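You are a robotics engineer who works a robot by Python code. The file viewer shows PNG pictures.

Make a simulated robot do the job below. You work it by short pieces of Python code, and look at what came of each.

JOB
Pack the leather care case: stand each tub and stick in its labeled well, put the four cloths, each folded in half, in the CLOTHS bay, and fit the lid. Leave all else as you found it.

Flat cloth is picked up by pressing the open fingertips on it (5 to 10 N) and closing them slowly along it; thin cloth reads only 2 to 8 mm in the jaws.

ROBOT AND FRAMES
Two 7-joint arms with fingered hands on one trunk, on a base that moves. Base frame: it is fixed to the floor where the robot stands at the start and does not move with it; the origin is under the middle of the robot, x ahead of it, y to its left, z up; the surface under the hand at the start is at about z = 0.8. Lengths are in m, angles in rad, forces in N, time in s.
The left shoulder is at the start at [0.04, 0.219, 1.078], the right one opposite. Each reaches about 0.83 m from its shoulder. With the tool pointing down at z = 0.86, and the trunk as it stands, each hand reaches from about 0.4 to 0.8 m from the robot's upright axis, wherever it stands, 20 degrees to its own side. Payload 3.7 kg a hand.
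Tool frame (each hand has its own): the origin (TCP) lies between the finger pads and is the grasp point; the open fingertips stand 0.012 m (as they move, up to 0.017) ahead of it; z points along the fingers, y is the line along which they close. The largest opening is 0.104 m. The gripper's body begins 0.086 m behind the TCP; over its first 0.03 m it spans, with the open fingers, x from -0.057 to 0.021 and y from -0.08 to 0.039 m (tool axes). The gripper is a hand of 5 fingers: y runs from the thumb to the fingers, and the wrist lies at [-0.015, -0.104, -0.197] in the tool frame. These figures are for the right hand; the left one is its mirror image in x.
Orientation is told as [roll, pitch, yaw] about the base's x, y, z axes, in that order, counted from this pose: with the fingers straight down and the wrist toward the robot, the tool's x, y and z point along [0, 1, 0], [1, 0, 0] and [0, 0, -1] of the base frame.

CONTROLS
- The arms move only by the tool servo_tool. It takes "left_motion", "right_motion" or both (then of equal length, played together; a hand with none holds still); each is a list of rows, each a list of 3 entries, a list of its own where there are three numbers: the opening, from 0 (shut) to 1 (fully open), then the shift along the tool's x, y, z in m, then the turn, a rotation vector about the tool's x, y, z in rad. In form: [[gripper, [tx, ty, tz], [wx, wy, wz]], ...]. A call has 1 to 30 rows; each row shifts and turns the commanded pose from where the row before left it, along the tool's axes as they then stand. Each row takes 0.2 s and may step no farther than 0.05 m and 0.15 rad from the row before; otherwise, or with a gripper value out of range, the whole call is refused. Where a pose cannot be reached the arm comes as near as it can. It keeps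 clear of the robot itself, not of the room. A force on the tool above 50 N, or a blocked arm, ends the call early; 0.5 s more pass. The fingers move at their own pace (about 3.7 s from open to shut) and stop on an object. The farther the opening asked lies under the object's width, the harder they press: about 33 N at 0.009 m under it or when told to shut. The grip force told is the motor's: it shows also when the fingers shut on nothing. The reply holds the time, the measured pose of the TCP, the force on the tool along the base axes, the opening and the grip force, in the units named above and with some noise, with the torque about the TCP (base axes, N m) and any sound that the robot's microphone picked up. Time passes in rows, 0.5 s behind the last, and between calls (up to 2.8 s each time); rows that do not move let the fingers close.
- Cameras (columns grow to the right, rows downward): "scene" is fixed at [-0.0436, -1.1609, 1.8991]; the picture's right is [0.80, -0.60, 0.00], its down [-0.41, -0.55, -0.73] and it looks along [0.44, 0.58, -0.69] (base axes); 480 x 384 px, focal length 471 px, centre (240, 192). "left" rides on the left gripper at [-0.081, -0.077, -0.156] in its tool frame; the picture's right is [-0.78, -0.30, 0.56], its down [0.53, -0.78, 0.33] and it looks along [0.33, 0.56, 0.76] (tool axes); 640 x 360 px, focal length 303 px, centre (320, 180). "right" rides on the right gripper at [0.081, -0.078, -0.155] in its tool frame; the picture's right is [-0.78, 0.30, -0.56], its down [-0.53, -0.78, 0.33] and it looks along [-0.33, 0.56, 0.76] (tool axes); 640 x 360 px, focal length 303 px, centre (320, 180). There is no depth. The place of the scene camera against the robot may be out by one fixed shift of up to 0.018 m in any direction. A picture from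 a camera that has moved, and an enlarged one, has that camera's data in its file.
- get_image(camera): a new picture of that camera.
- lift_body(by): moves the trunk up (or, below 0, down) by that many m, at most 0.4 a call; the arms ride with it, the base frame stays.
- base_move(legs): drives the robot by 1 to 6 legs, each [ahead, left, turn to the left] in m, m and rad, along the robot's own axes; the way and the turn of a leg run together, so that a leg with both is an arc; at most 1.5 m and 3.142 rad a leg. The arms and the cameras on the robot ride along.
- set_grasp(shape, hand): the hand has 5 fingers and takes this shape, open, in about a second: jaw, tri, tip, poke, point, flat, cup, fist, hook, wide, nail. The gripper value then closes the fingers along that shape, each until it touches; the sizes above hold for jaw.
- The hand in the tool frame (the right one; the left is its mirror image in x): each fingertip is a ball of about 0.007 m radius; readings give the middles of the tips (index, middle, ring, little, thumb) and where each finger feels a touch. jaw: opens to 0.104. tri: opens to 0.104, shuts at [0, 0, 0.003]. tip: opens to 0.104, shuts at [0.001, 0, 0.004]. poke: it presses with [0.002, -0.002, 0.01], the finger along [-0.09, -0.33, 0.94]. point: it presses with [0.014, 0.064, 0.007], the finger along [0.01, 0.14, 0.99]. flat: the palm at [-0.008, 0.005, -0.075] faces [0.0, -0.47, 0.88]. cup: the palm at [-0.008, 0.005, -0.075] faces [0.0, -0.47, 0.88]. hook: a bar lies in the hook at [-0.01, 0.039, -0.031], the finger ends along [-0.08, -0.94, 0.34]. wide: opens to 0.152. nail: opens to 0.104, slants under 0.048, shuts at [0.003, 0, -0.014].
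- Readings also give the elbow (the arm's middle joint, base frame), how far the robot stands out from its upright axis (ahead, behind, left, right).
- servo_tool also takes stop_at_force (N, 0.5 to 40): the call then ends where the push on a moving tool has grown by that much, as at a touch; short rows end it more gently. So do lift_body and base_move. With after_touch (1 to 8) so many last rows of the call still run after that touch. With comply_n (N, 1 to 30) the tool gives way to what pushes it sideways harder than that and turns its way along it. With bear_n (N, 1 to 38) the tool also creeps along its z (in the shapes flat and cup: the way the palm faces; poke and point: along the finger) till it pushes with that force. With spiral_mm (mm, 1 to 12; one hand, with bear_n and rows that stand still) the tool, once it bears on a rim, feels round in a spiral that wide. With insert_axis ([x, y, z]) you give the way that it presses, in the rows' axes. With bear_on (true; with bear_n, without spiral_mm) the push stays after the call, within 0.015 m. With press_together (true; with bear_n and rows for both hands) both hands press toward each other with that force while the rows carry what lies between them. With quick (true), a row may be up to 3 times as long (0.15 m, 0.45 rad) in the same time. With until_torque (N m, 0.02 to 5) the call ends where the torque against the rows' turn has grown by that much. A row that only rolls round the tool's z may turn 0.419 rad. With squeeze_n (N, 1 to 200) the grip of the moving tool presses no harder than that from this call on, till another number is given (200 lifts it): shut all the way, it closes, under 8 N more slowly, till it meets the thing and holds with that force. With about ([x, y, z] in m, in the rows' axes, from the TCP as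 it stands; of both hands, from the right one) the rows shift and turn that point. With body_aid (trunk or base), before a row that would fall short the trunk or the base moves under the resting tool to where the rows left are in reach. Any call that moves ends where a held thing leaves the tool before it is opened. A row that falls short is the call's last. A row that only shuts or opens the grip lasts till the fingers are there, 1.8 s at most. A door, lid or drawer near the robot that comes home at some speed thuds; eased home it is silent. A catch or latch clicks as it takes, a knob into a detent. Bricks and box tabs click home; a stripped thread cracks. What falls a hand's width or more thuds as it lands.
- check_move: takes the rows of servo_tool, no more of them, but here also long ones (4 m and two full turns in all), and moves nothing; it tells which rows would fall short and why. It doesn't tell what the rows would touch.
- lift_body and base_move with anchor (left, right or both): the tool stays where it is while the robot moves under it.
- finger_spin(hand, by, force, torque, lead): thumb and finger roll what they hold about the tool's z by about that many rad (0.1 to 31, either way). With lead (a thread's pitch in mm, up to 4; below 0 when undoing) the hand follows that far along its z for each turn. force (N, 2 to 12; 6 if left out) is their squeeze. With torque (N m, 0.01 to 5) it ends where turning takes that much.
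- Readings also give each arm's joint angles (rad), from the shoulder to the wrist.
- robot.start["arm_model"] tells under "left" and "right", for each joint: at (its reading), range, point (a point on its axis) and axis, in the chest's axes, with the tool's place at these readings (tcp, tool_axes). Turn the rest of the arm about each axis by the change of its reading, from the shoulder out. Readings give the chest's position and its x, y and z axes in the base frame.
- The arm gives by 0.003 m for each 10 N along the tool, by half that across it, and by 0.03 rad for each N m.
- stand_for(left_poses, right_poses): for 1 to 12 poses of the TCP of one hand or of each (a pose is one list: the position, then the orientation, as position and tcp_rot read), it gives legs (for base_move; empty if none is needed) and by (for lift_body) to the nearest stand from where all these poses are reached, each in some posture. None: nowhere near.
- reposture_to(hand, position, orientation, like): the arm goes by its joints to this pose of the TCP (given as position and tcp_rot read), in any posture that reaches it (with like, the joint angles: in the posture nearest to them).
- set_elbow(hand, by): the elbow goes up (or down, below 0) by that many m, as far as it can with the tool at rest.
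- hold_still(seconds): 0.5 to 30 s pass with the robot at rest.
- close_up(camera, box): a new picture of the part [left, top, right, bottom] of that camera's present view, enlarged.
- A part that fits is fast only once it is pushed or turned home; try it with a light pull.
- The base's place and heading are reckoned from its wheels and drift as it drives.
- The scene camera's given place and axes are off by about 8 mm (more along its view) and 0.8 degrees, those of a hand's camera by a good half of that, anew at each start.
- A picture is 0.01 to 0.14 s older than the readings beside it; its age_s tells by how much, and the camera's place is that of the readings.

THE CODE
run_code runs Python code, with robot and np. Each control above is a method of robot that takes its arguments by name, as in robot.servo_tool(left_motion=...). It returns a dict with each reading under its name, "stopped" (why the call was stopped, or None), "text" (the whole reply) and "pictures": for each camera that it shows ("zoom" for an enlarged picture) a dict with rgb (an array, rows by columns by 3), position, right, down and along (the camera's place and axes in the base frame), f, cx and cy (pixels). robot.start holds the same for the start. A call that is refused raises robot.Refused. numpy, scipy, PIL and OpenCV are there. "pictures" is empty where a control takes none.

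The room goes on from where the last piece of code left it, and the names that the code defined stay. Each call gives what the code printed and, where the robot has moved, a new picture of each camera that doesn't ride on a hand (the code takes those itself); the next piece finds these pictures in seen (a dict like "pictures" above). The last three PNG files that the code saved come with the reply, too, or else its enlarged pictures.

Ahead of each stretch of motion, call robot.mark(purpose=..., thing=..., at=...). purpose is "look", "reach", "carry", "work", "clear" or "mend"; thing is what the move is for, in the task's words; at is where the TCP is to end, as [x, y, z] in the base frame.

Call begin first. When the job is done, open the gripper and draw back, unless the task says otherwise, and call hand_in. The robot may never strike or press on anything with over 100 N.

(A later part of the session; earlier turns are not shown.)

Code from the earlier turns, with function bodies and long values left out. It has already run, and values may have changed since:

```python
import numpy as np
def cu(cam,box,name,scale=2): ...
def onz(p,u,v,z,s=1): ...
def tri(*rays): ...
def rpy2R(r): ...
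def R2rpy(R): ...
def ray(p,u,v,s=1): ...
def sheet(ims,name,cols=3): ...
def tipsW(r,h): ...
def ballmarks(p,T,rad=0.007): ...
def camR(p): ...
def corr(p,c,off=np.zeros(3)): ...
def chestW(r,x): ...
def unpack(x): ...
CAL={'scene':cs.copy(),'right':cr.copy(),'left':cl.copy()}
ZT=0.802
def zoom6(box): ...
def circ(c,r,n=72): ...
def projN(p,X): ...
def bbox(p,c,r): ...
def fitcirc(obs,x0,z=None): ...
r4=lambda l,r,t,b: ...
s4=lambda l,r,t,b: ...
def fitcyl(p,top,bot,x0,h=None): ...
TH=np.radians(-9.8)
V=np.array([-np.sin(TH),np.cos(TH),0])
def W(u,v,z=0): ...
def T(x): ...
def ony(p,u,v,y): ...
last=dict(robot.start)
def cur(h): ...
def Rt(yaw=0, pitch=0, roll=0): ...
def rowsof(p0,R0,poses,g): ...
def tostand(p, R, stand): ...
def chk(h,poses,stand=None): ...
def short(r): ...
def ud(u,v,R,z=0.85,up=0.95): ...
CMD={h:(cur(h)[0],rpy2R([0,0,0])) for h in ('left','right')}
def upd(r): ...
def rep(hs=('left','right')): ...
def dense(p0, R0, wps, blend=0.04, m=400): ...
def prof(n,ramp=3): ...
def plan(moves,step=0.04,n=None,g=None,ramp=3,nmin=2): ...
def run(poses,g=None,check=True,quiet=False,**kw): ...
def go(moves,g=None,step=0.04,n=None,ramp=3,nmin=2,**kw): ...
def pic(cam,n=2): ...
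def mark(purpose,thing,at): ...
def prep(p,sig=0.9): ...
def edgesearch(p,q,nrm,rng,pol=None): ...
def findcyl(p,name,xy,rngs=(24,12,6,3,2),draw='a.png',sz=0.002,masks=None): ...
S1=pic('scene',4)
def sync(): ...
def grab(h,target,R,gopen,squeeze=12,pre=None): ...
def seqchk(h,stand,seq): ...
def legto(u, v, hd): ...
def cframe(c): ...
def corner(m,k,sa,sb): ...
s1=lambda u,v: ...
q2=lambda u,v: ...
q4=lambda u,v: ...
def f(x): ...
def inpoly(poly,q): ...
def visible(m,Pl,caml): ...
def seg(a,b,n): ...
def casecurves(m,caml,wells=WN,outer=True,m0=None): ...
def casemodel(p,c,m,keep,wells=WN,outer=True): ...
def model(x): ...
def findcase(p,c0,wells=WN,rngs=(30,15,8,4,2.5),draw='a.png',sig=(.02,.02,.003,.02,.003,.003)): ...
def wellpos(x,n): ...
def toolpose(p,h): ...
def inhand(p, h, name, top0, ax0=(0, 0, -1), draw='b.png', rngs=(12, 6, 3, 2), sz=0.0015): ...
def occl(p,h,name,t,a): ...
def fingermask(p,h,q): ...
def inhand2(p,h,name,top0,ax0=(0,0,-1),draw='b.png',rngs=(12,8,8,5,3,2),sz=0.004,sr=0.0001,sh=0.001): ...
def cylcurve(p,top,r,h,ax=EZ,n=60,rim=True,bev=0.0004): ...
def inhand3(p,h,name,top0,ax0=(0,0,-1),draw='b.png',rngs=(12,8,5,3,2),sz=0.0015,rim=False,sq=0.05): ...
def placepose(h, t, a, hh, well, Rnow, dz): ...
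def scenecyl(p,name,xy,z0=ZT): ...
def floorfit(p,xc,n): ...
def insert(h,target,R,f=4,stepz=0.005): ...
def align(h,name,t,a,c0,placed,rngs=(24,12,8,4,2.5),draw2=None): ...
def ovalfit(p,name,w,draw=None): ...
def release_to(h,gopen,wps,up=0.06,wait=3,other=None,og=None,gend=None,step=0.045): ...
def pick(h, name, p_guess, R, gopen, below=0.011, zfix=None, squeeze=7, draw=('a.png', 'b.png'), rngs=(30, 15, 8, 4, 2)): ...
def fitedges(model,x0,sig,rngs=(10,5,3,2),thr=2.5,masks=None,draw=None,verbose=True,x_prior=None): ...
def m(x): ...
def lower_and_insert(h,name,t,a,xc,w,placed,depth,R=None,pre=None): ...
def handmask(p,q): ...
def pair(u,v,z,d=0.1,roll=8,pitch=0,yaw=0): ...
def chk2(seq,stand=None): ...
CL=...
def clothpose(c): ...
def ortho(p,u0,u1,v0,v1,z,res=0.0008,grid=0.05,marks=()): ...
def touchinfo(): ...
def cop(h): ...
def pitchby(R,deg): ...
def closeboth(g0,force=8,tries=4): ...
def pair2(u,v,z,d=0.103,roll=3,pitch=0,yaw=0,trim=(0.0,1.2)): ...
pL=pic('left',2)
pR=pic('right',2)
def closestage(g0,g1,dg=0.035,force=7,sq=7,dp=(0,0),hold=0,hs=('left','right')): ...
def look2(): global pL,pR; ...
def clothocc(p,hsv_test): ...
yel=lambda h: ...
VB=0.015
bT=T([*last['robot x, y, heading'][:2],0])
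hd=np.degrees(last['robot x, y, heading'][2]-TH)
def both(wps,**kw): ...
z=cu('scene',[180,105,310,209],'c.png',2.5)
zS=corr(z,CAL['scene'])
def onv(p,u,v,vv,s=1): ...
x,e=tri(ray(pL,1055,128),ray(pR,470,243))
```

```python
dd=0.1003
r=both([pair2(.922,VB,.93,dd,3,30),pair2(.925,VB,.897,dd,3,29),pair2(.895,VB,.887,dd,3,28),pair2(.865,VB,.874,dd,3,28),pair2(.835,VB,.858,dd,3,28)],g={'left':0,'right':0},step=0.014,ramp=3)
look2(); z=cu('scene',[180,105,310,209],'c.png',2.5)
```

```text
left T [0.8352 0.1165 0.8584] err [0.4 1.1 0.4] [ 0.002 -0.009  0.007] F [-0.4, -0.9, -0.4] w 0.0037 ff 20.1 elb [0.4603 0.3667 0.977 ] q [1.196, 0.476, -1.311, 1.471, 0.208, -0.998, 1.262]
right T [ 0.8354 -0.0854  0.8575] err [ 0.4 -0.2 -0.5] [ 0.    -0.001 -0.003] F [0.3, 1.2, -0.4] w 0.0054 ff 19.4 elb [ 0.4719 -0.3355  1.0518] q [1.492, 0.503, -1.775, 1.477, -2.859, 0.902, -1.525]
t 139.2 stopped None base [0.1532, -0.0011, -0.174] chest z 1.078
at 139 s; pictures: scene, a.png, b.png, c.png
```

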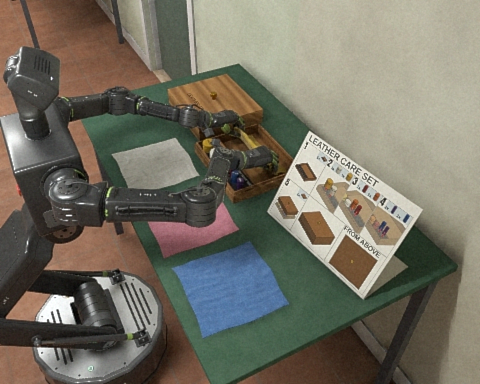

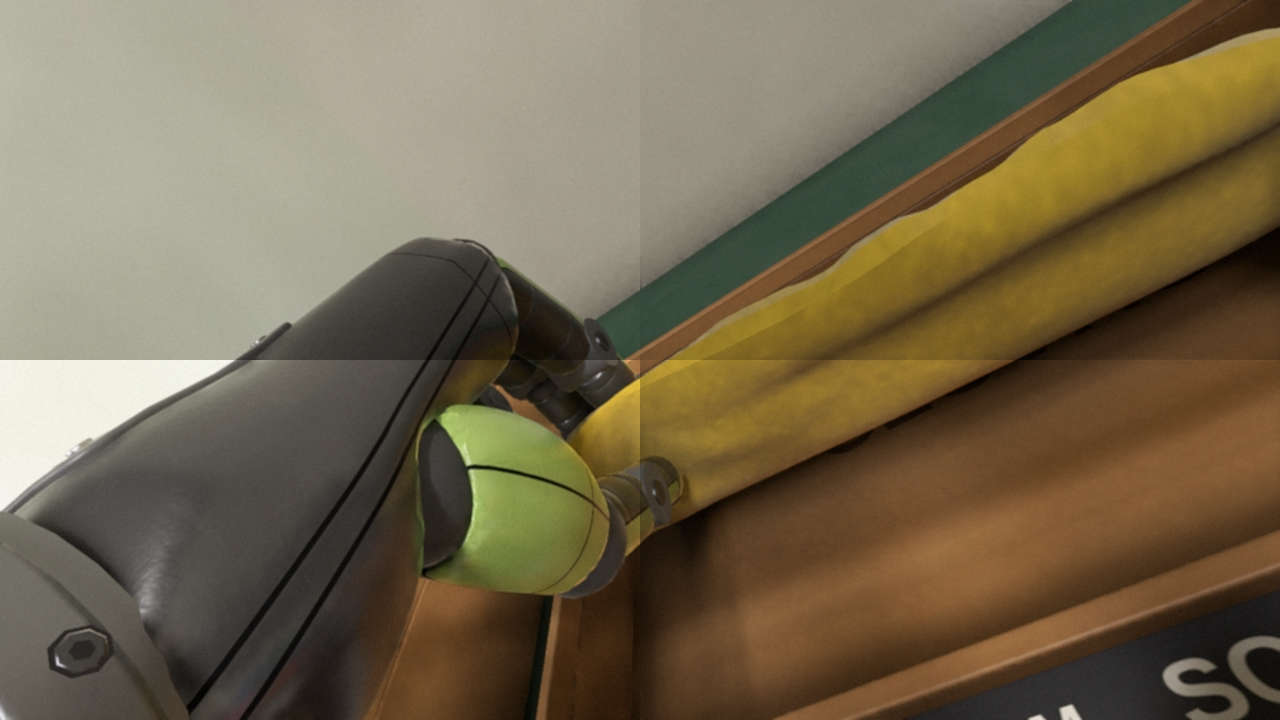

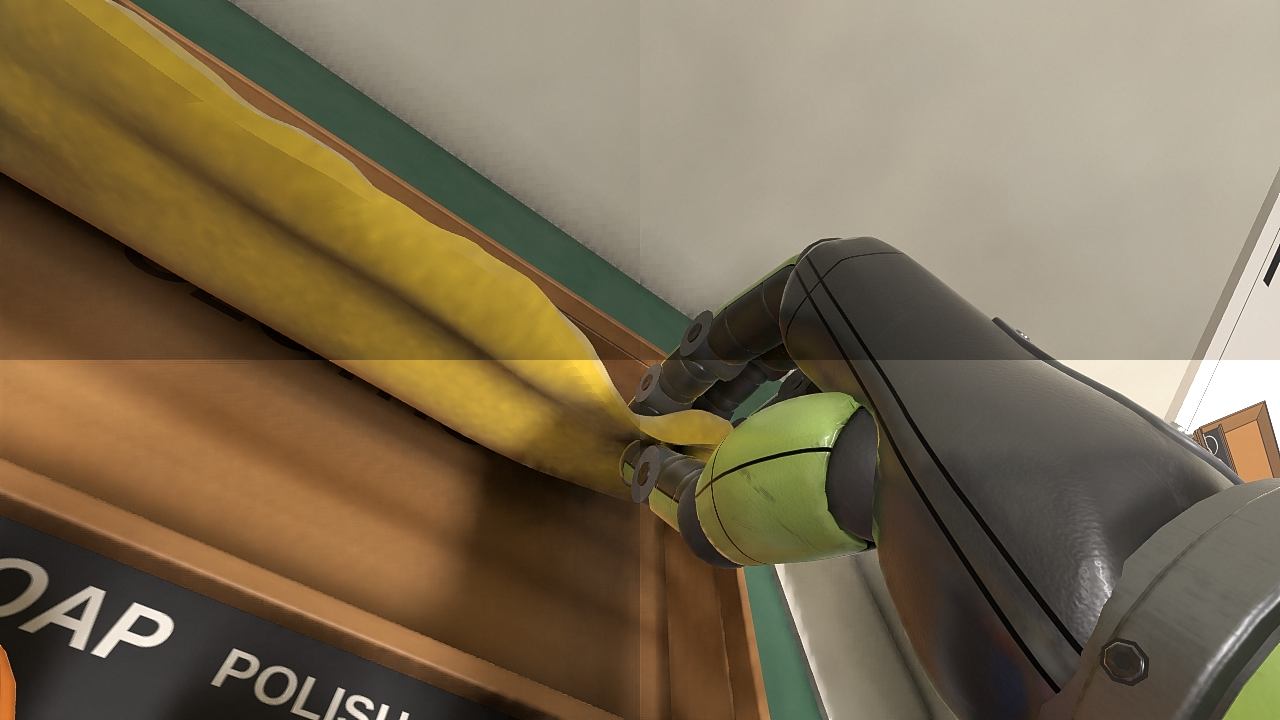

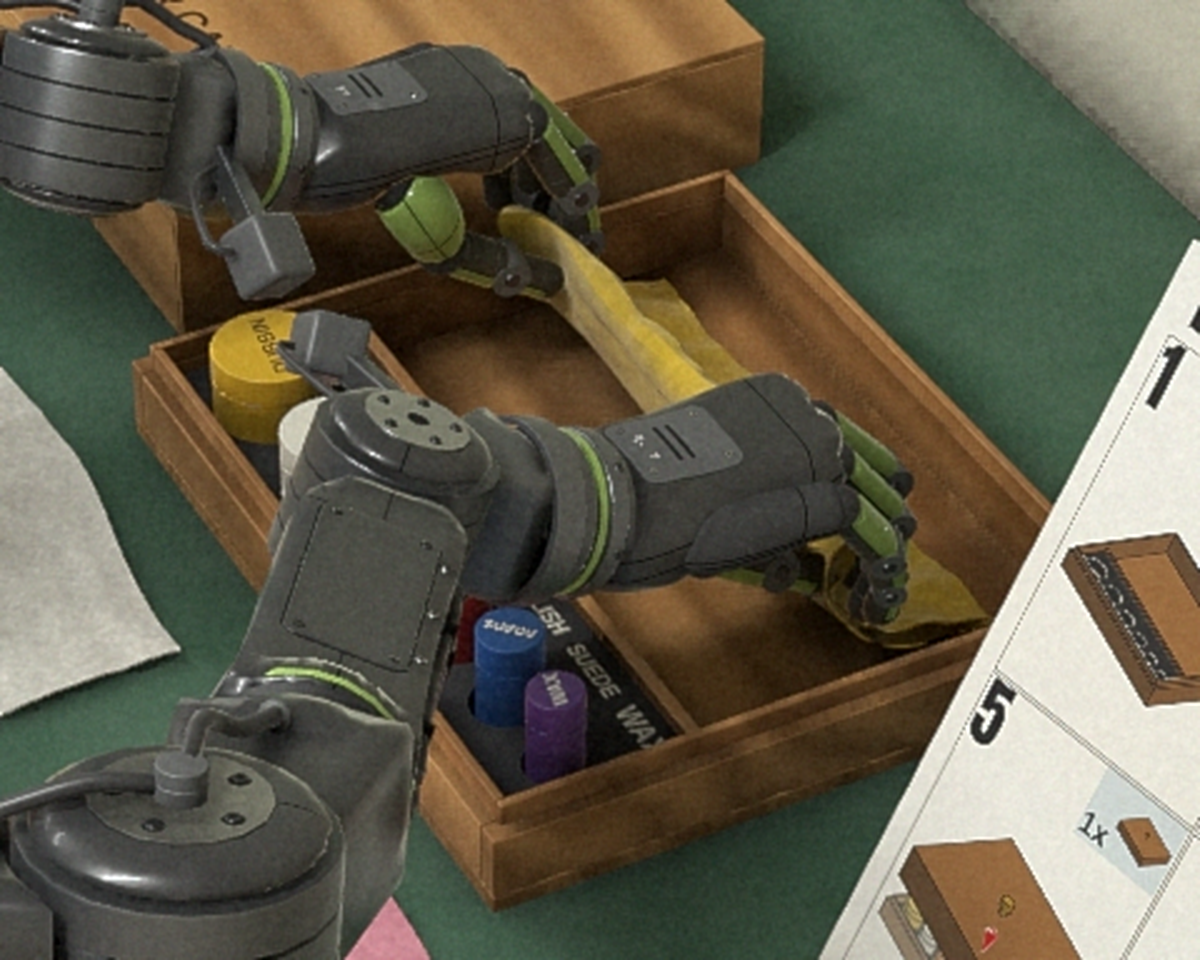

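```python
sync(); mark('clear','yellow cloth',W(0.76,VB,0.93))
ps=plan({h:[(w[h][0],w[h][1],0.02) for w in [pair2(.81,VB,.866,dd,3,27),pair2(.76,VB+0.005,.93,dd,3,20)]] for h in ('left','right')},step=0.016)
for h in ps: ps[h]=[CMD[h]]*4+ps[h]
r=run(ps,{'left':0.32,'right':0.32})
look2(); z=cu('scene',[180,105,310,209],'c.png',2.5)
```

```text
left T [0.7603 0.1213 0.9306] err [0.4 0.9 0.6] [-0.003  0.003 -0.005] F [-0.1, -0.1, 0.0] w 0.0316 ff 0.0 elb [0.4546 0.3991 1.018 ] q [1.319, 0.59, -1.236, 1.78, 0.527, -1.307, 1.162]
right T [ 0.7593 -0.0801  0.9304] err [-0.6  0.3  0.4] [ 0.002 -0.007 -0.001] F [0.2, 0.1, -0.5] w 0.035 ff 0.2 elb [ 0.4549 -0.366   1.1058] q [1.682, 0.611, -1.726, 1.794, -2.519, 1.129, -1.658]
t 143.3 stopped None base [0.1532, -0.0011, -0.174] chest z 1.0783
at 143 s; pictures: scene, a.png, b.png, c.png
```

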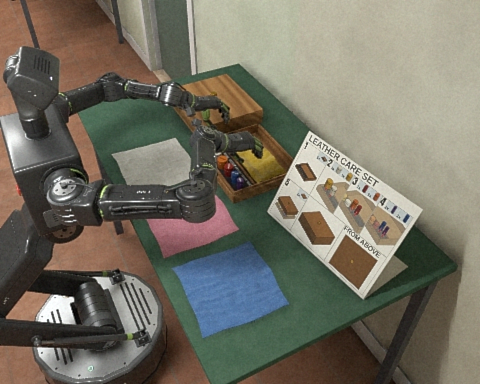

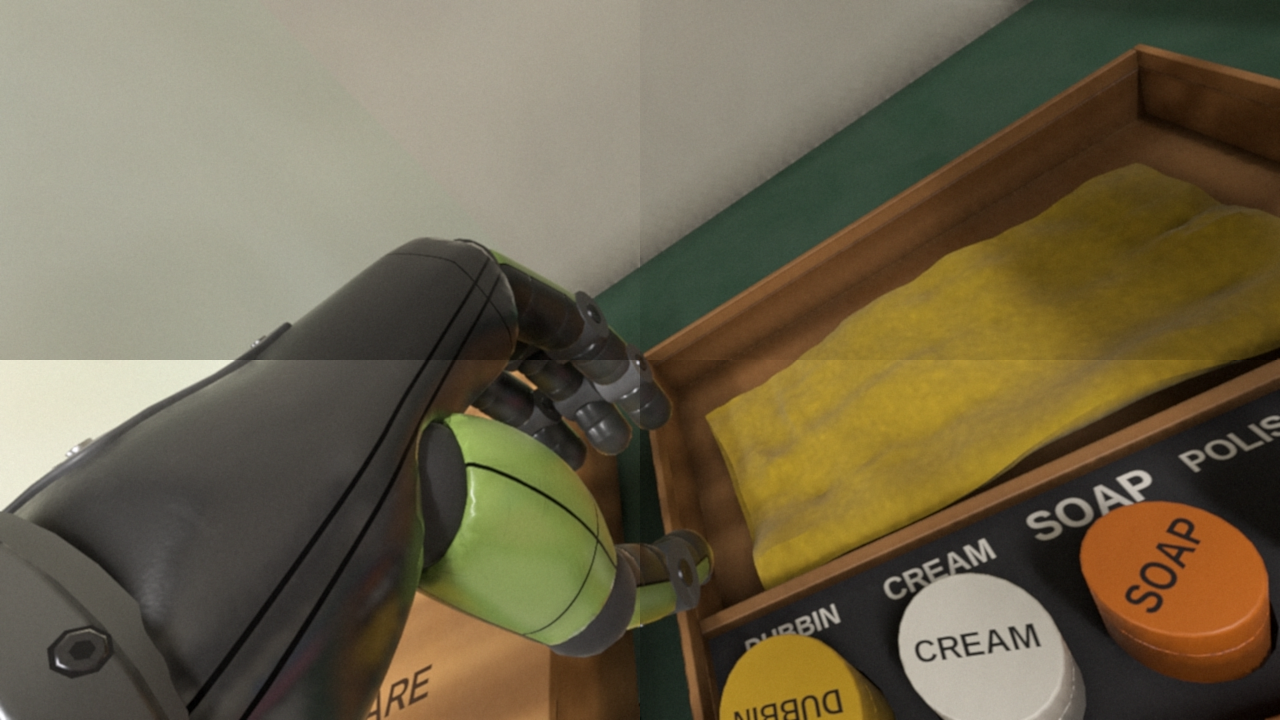

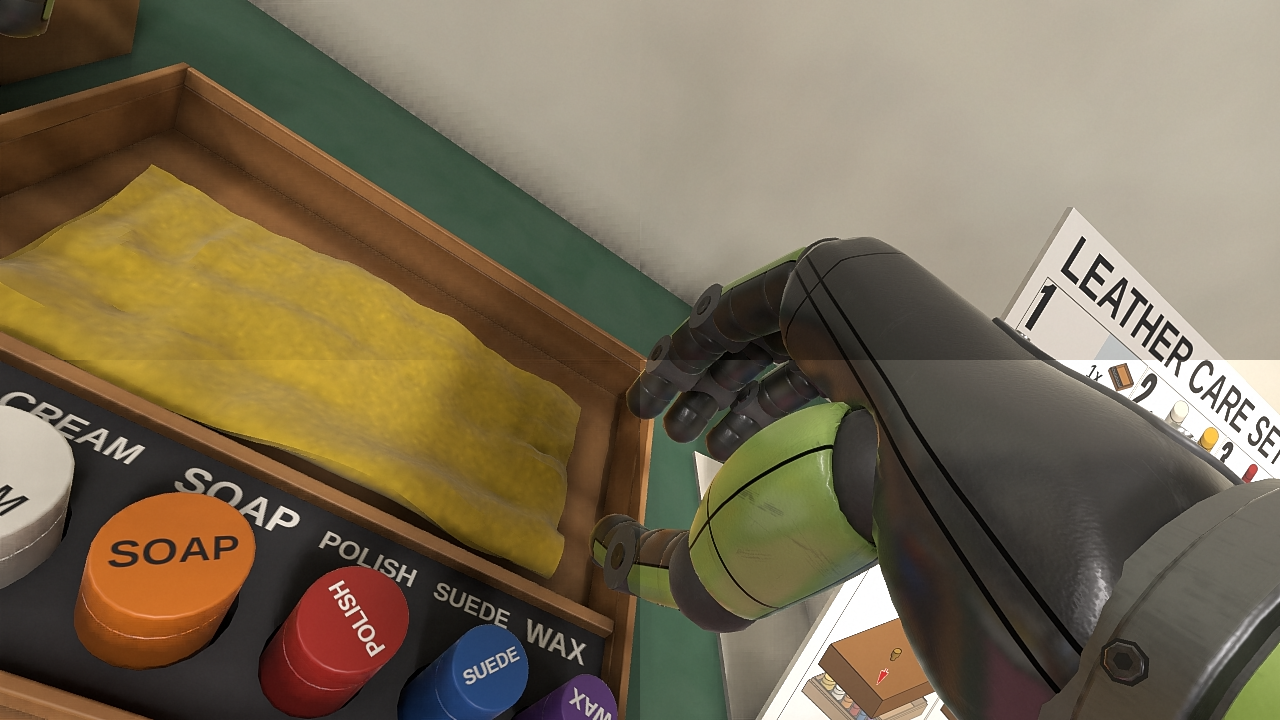

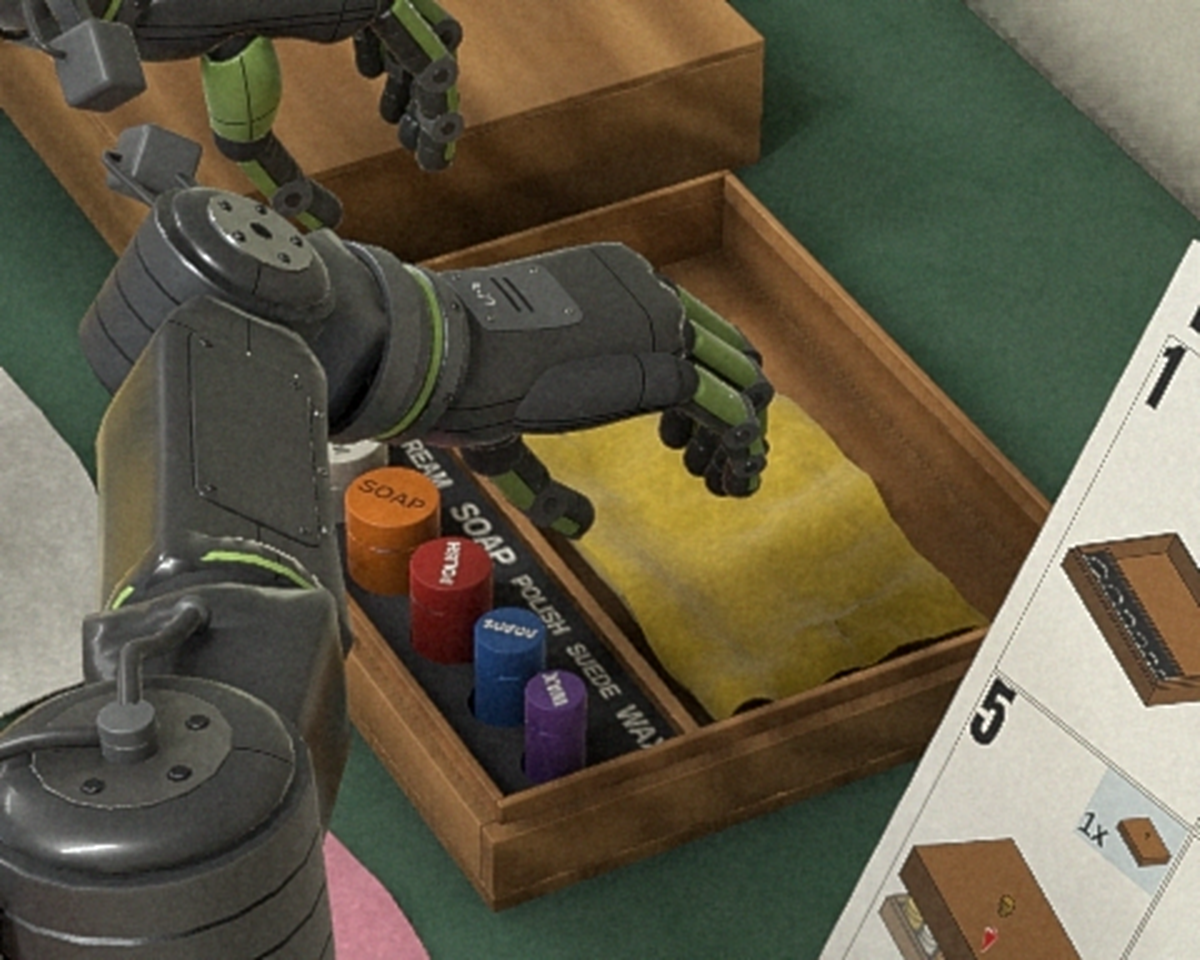

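```python
for n,a,b in [('FL',(706,416),(151,164)),('FR',(1137,163),(581,408)),('fold mid',(1045,440),(300,450))]:
    x,e=tri(ray(pL,*a),ray(pR,*b)); print(n,T(x),e)
sheet([ortho(p,0.72,0.97,-0.16,0.19,0.818,0.0005) for p in (pL,pR)],'c.png',2)
OFF=np.array([-0.004,-0.001])
u,v,yw,_,_=clothpose(CL['white']); u+=OFF[0]; v+=OFF[1]
print(chk2([pair2(.66,0.07,.93,0.102,3,8),pair2(u,v,.89,yaw=yw),pair2(u,v,.812,yaw=yw),pair2(u+.025,v,.89,yaw=yw)]))
mark('reach','white cloth',W(u,v,0.815))
r=both([pair2(.66,0.07,.93,0.102,3,8),pair2(u,v,.885,0.102,yaw=yw)],g={'left':0.9,'right':0.9},step=0.035)
look2()
```

```text
FL [0.8772 0.1345 0.8368] [9.15377925534401e-05, 9.153779255326975e-05]
FR [ 0.8833 -0.0938  0.8337] [0.00026728584139108113, 0.0002672858413911615]
fold mid [0.7783 0.0129 0.8364] [0.00041132495217933947, 0.0004113249521794802]
ok
left T [0.5128 0.2697 0.8858] err [-0.3  0.3  0.8] [ 0.001 -0.     0.007] F [0.5, 0.0, 0.3] w 0.0952 ff 0.1 elb [0.2595 0.5482 1.0571] q [1.127, 1.391, -1.084, 2.513, 1.009, -1.321, 1.136]
right T [0.5055 0.0653 0.8854] err [ 0.  -0.3  0.4] [-0.005  0.003  0.006] F [-0.3, 0.7, -0.1] w 0.0955 ff 0.0 elb [ 0.5004 -0.229   1.1141] q [1.682, 0.155, -1.655, 2.175, -2.129, 1.723, -1.096]
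t 146.8 stopped None base [0.1532, -0.0011, -0.174] chest z 1.0792
at 147 s; pictures: scene, c.png, a.png, b.png
```

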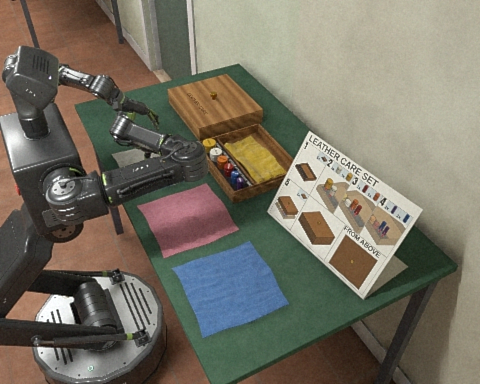

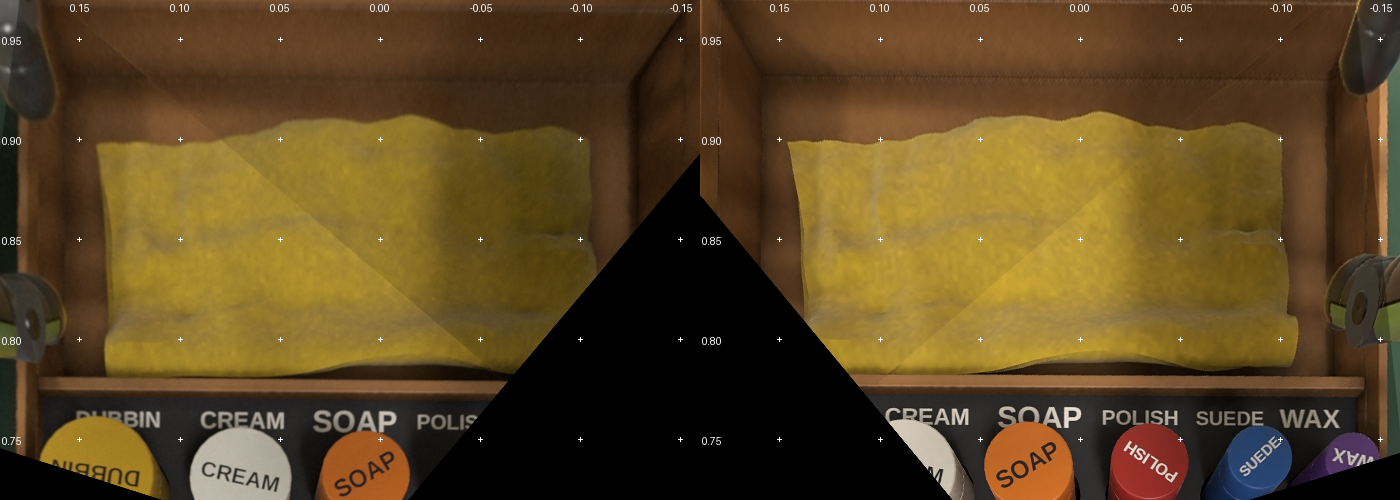

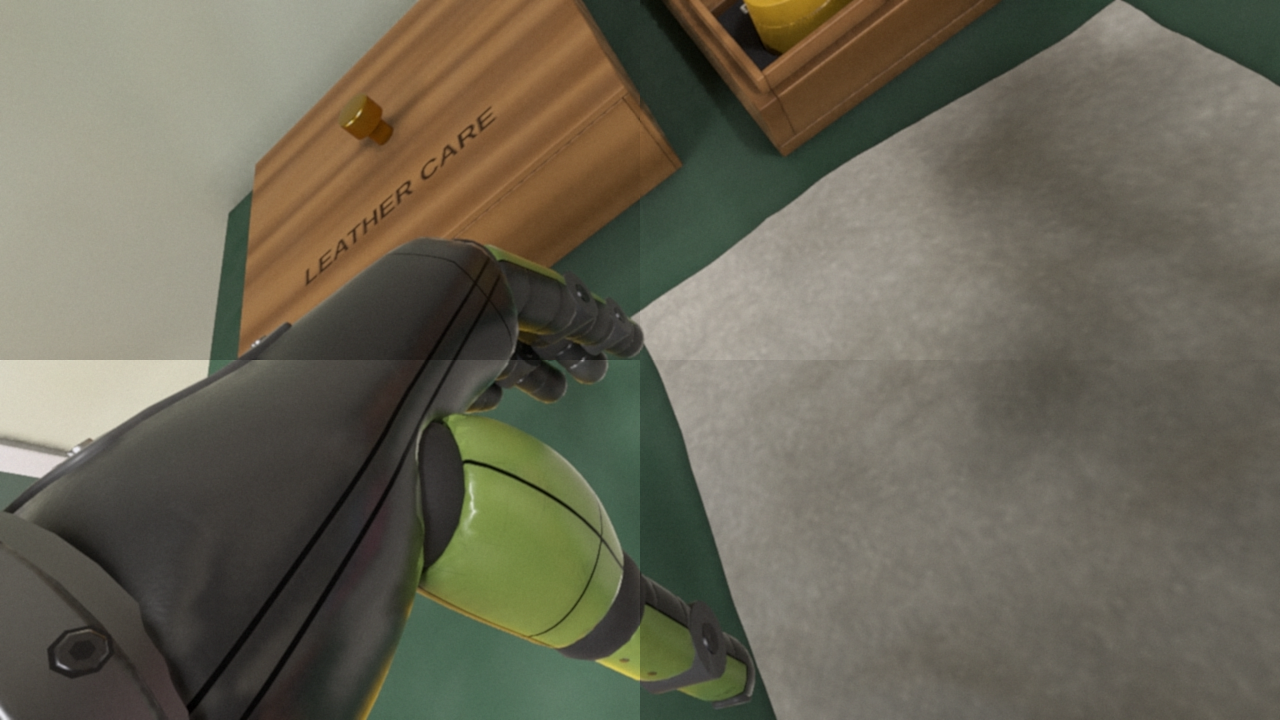

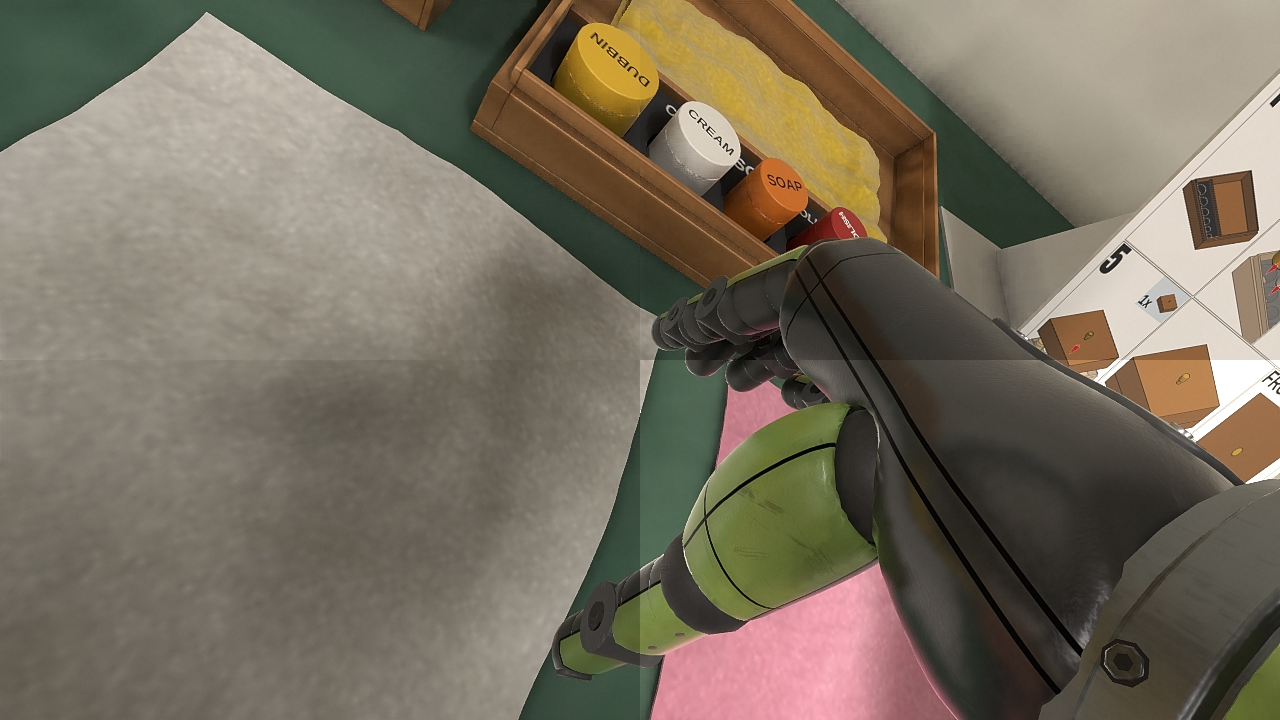

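```python
z=cu('scene',[218,128,298,192],'a.png',3); zS=corr(z,CAL['scene'])
zr=cu('right',[290,0,480,140],'b.png',2.2)
sheet([ortho(zS,0.72,0.97,-0.16,0.19,zz,0.0005) for zz in (0.815,0.835)],'c.png',2)
```

```text
at 147 s; pictures: a.png, b.png, c.png
```

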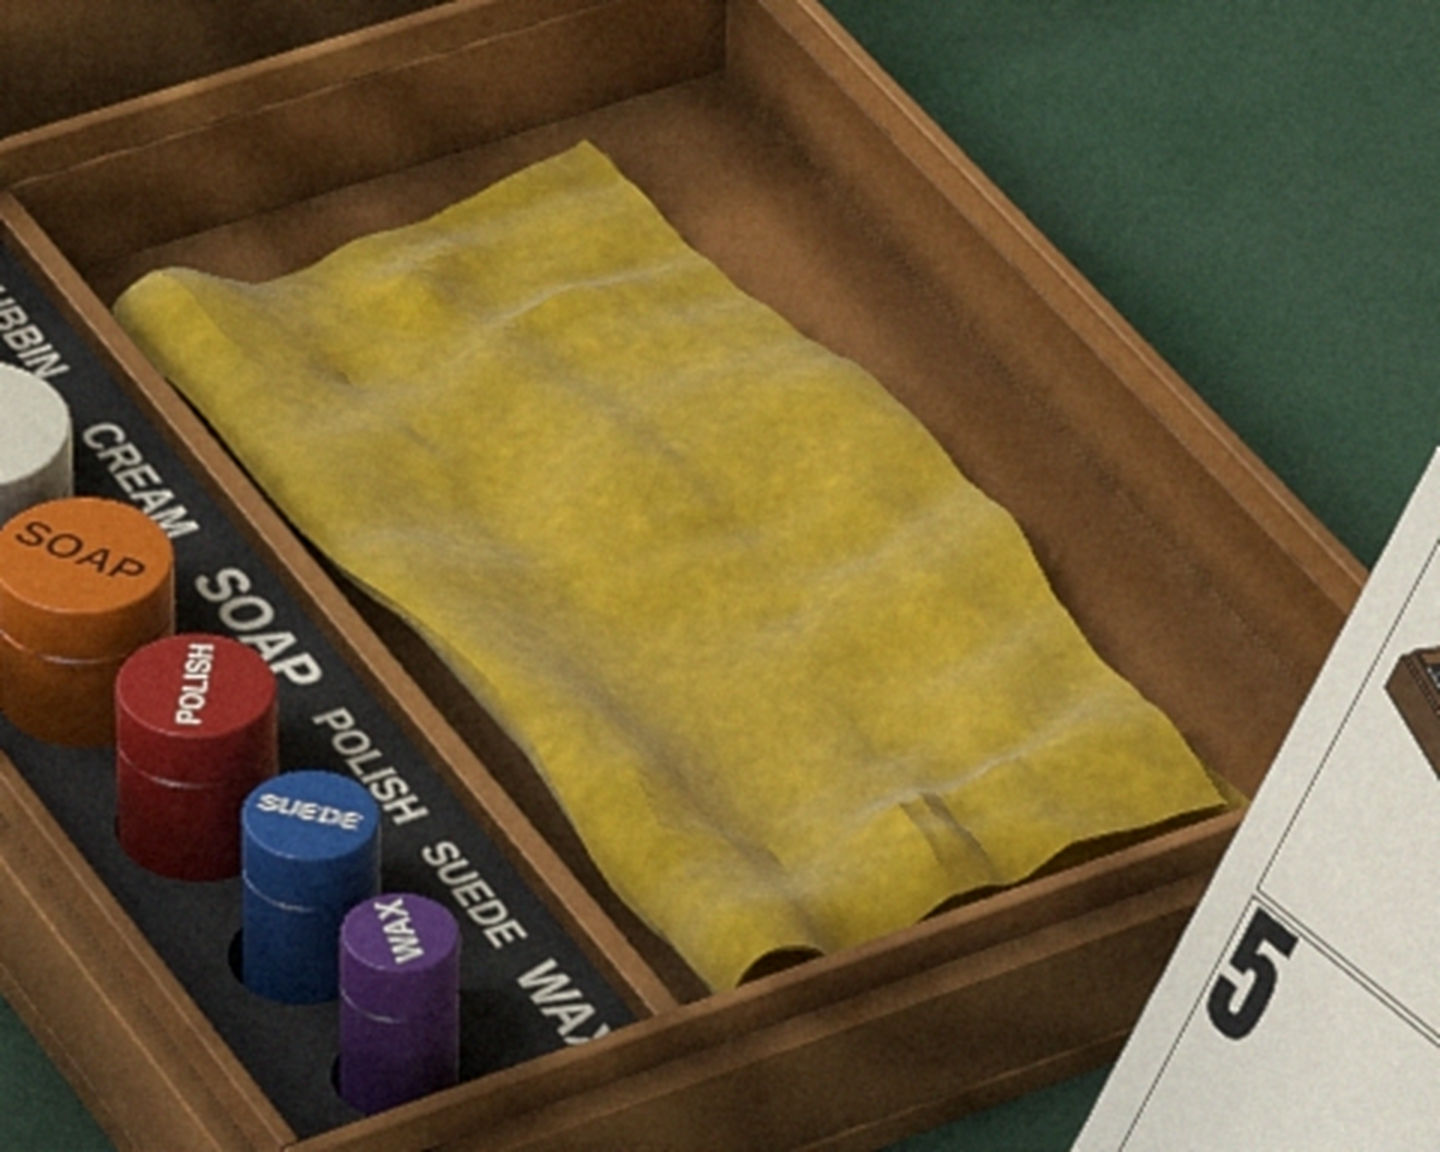

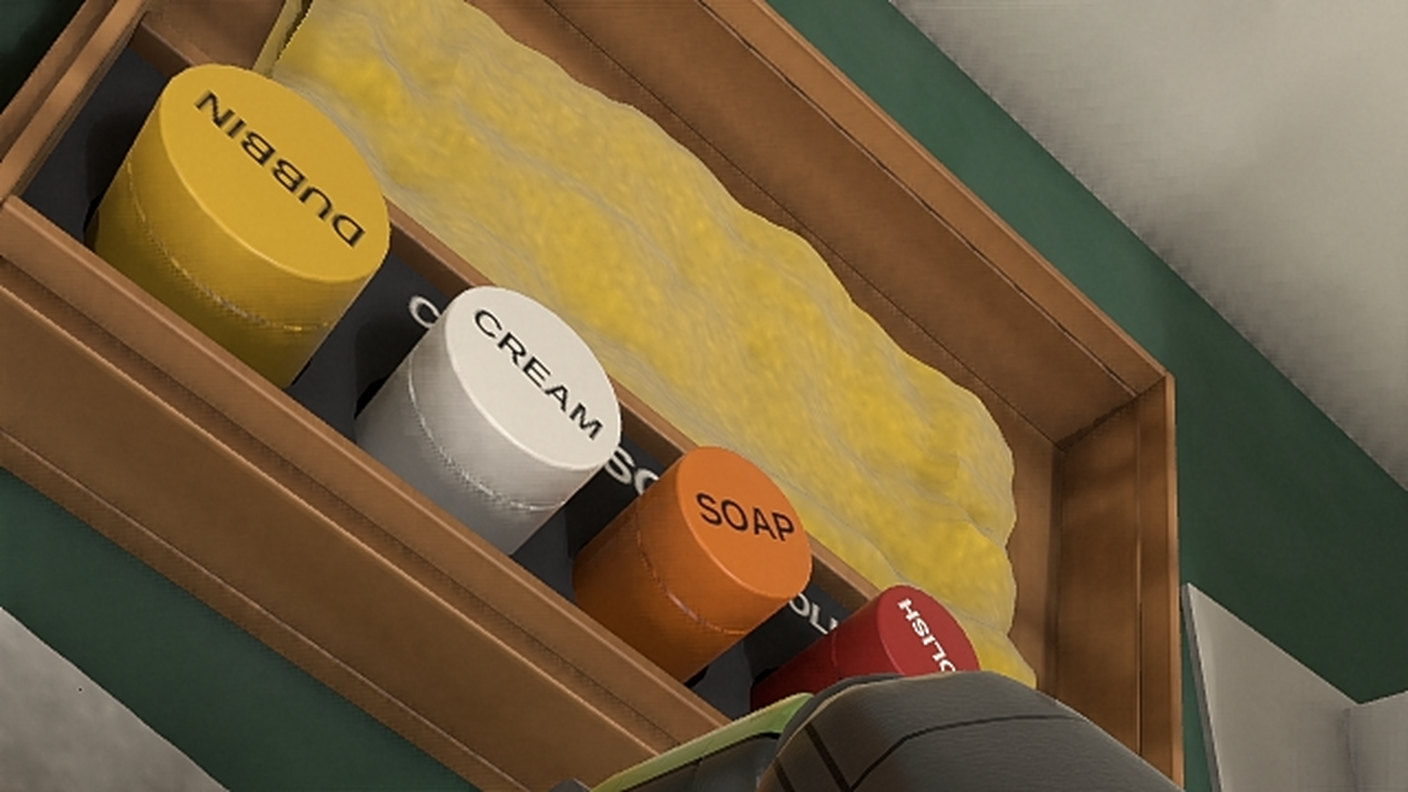

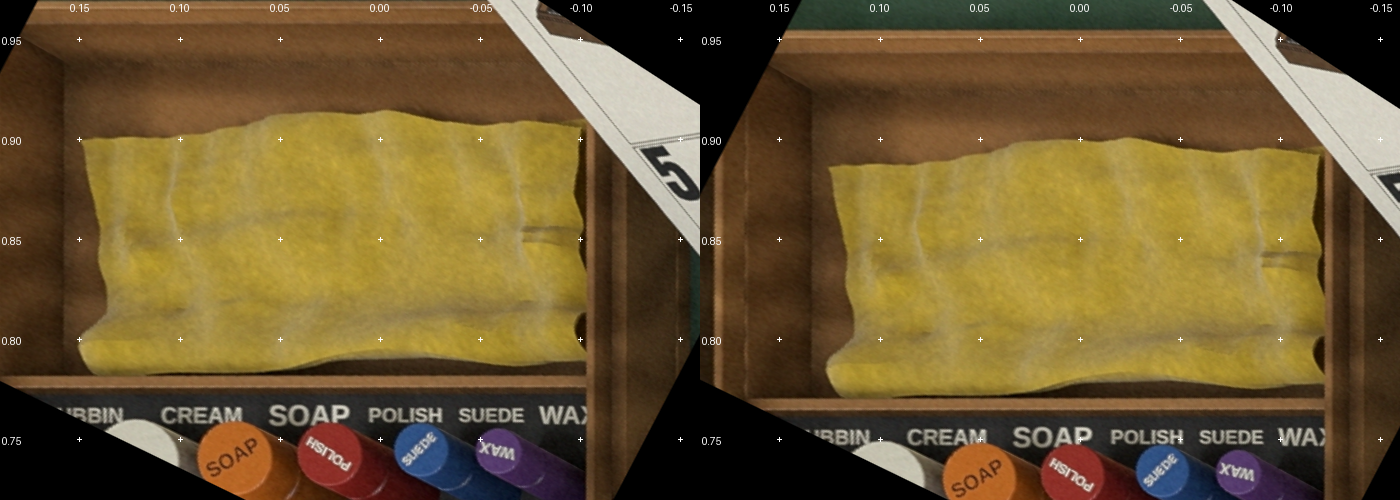

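```python
cm=[T([*a,0]) for a in CL['white']]; print(np.array(cm))
sheet([ortho(p,0.35,0.68,0.0,0.34,ZT+0.002,0.0006,marks=cm) for p in (pL,pR,S1)],'a.png')
```

```text
[[0.3924 0.3009 0.    ]
 [0.3833 0.0494 0.    ]
 [0.6337 0.0375 0.    ]
 [0.6435 0.2864 0.    ]]
at 147 s; pictures: a.png
```

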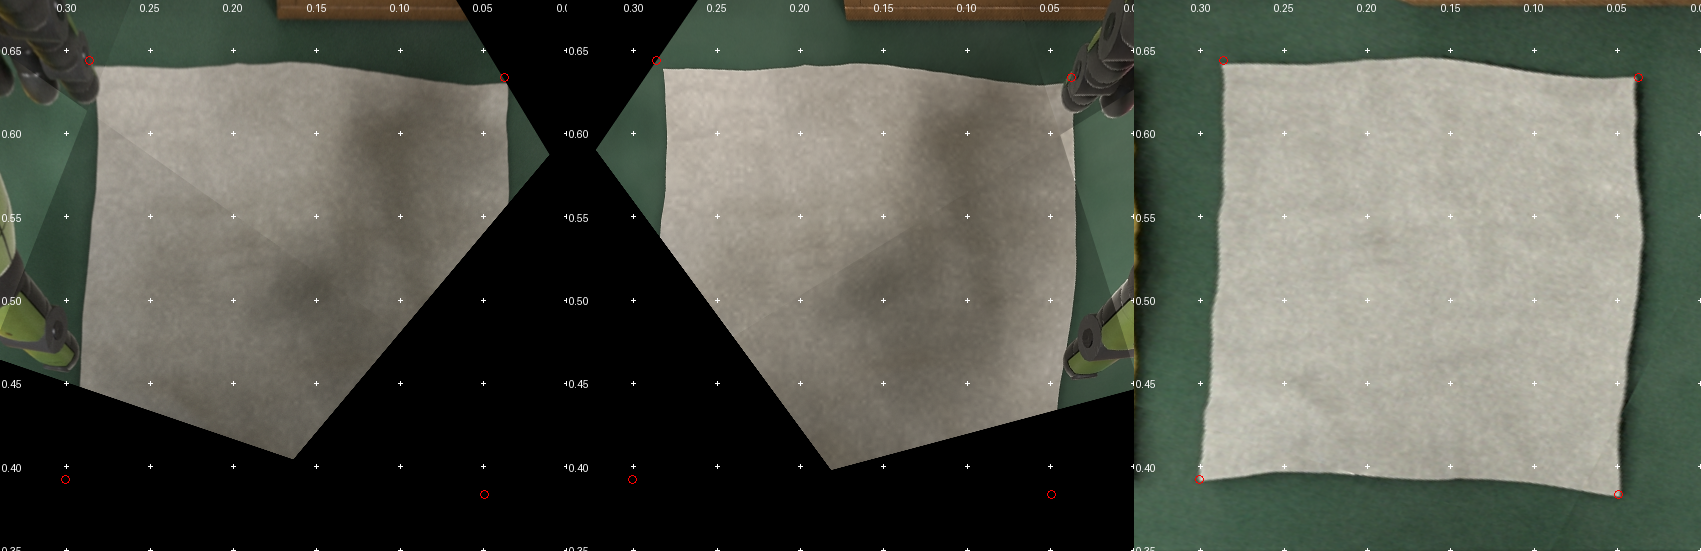

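```python
def pressdown(u,v,yw,d=0.1,trim=(0.3,1.4),g=0.9,z=0.818):
    tg=pair2(u,v,z,d,yaw=yw,trim=trim); r=both([tg],g={'left':g,'right':g},step=0.025,quiet=True)
    sync(); r=run({h:[CMD[h]]*6 for h in tg},bear_n=6.5)
    for h in ('left','right'): print(h,cop(h),last[h+'_tcp_rot'])
    touchinfo()
pressdown(0.511,0.1635,-2.6); look2()
```

```text
left T [0.5155 0.2626 0.8111] err [0. 0. 0.] [0. 0. 0.] F [-0.3, 1.4, 6.0] w 0.0932 ff 0.0 elb [0.2632 0.5436 1.0319] q [0.922, 1.346, -1.211, 2.466, 0.684, -1.18, 1.216]
right T [0.5054 0.0644 0.8126] err [0. 0. 0.] [0. 0. 0.] F [-0.9, 0.0, 5.6] w 0.0915 ff 1.5 elb [ 0.5023 -0.2236  1.071 ] q [1.559, 0.134, -1.827, 2.14, -2.323, 1.656, -1.014]
t 149.7 stopped None base [0.1532, -0.001, -0.174] chest z 1.0794
left (array([20.8,  9.7]), array([-0.3,  1.4,  6. ]), array([ 0.05, -0.13,  0.08])) [-0.052, -0.009, -0.218]
right (array([-8.1, -6.8]), array([-0.9,  0. ,  5.6]), array([-0.03,  0.06,  0.02])) [0.056, -0.018, -0.22]
left tips [-0.0058, 0.0544, 0.0041] [0.0106, 0.0535, 0.0025] [0.0004, -0.0542, 0.0032] touch None meanF [0.04, 0.93, 3.4]
right tips [0.0051, 0.0508, 0.0048] [-0.0114, 0.0525, 0.0038] [-0.001, -0.0513, 0.0029] touch None meanF [-1.4, -0.11, 4.36]
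at 150 s; pictures: scene, a.png, b.png
```

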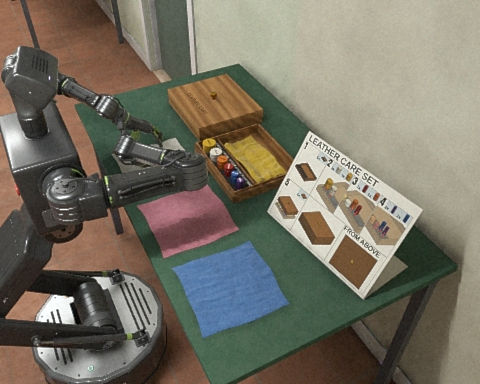

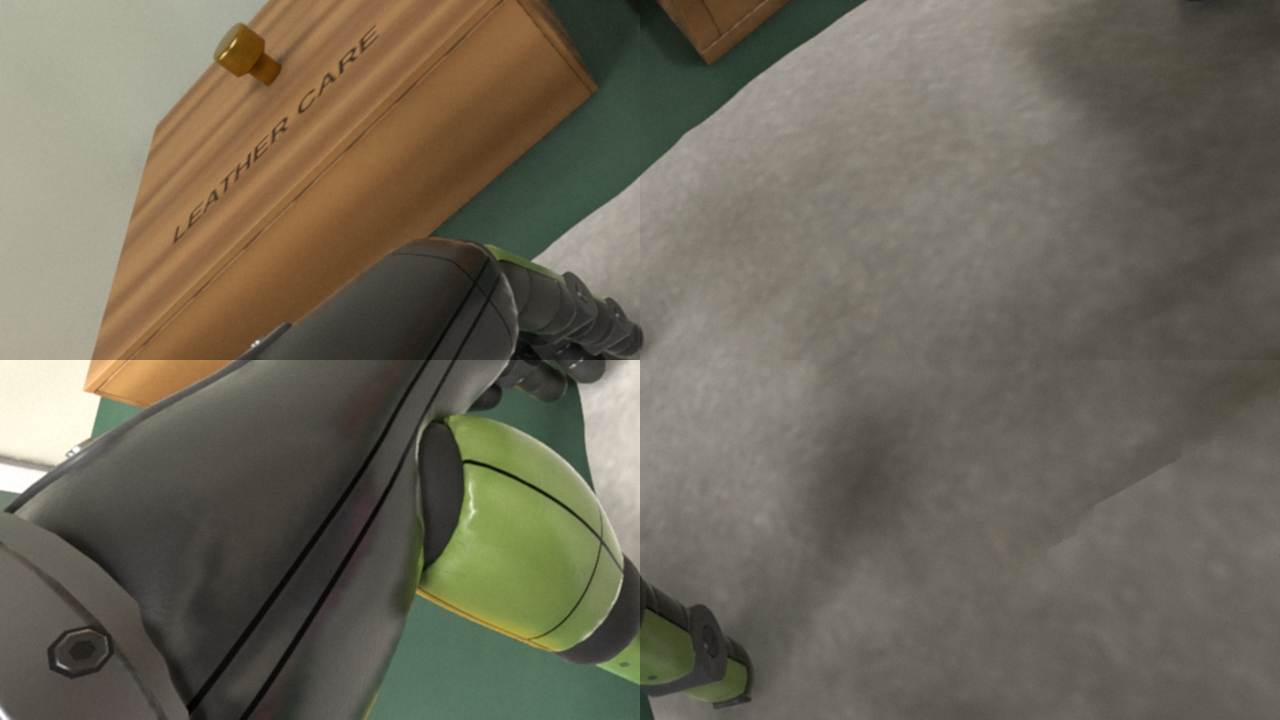

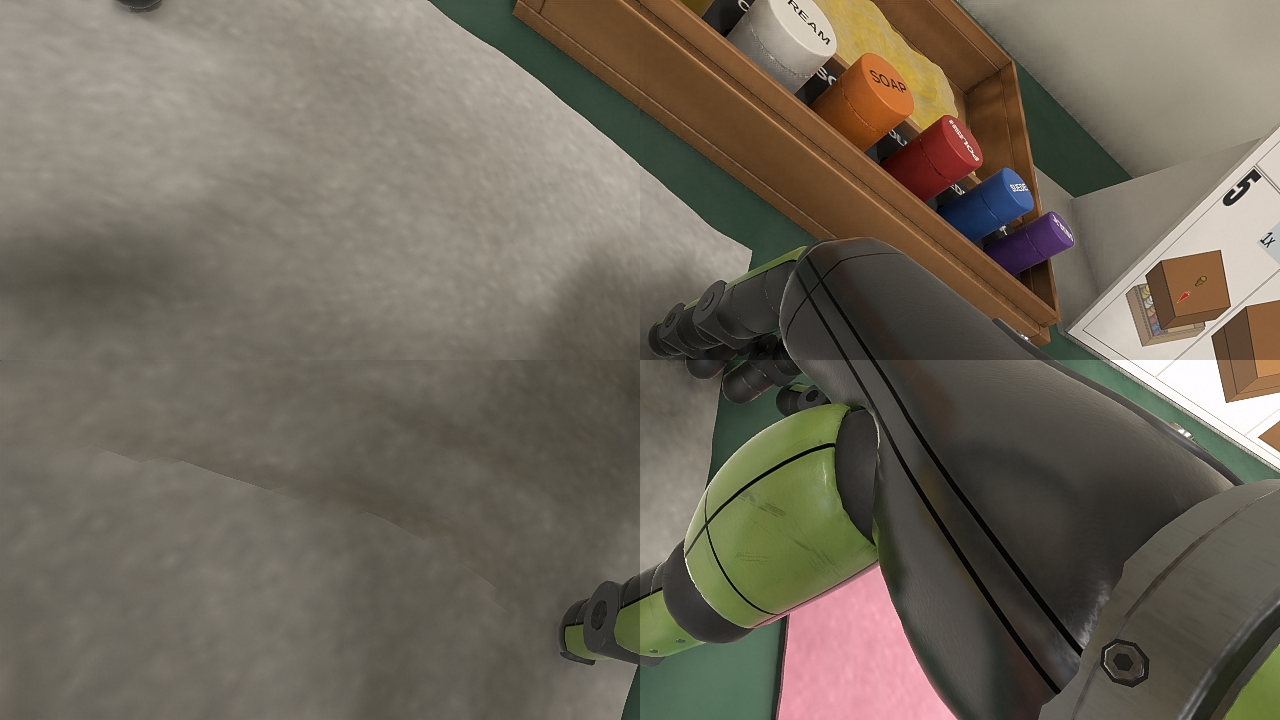

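```python
def gather(name,u,v,g0=0.88):
    mark('work',name+' cloth',W(u,v,0.812))
    for k in range(4):
        r=closestage(g0,0.0,dg=0.045,force=6,sq=15,hold=3)
        if not r['stopped']: break
        g0=max(0.05,min(last['left_width'],last['right_width'])/0.104)
    look2()
    sheet([ortho(p,0.35,0.68,v-0.17,v+0.17,ZT+0.002,0.0006,marks=cm) for p in (pL,pR)],'c.png',2)
gather('white',0.511,0.1635)
```

```text
left T [0.5168 0.2618 0.8107] err [0. 0. 0.] [0. 0. 0.] F [2.4, -1.3, 6.9] w 0.0139 ff 14.8 elb [0.2632 0.5436 1.0319] q [0.918, 1.346, -1.206, 2.466, 0.684, -1.175, 1.213]
right T [0.5084 0.064  0.8121] err [0. 0. 0.] [0. 0. 0.] F [3.4, 0.0, 6.7] w 0.0122 ff 14.6 elb [ 0.5033 -0.2227  1.072 ] q [1.562, 0.131, -1.834, 2.14, -2.332, 1.66, -1.011]
t 160.6 stopped None base [0.1533, -0.0011, -0.174] chest z 1.0796
left (array([11.5, -2. ]), array([ 2.4, -1.3,  6.9]), array([-0.04, -0.1 , -0.04])) [-0.054, -0.009, -0.222]
right (array([ 21.6, -14.4]), array([3.4, 0. , 6.7]), array([-0.12, -0.16,  0.04])) [0.054, -0.03, -0.222]
left tips [-0.0063, 0.0128, 0.0033] [0.0103, 0.0156, 0.0033] [-0.0013, 0.0004, -0.0011] touch None meanF [2.41, -0.28, 6.02]
right tips [0.0055, 0.0122, 0.0034] [-0.0112, 0.0167, 0.0034] [0.0014, -0.0014, -0.0009] touch None meanF [1.62, 0.04, 5.96]
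at 161 s; pictures: scene, a.png, b.png, c.png
```

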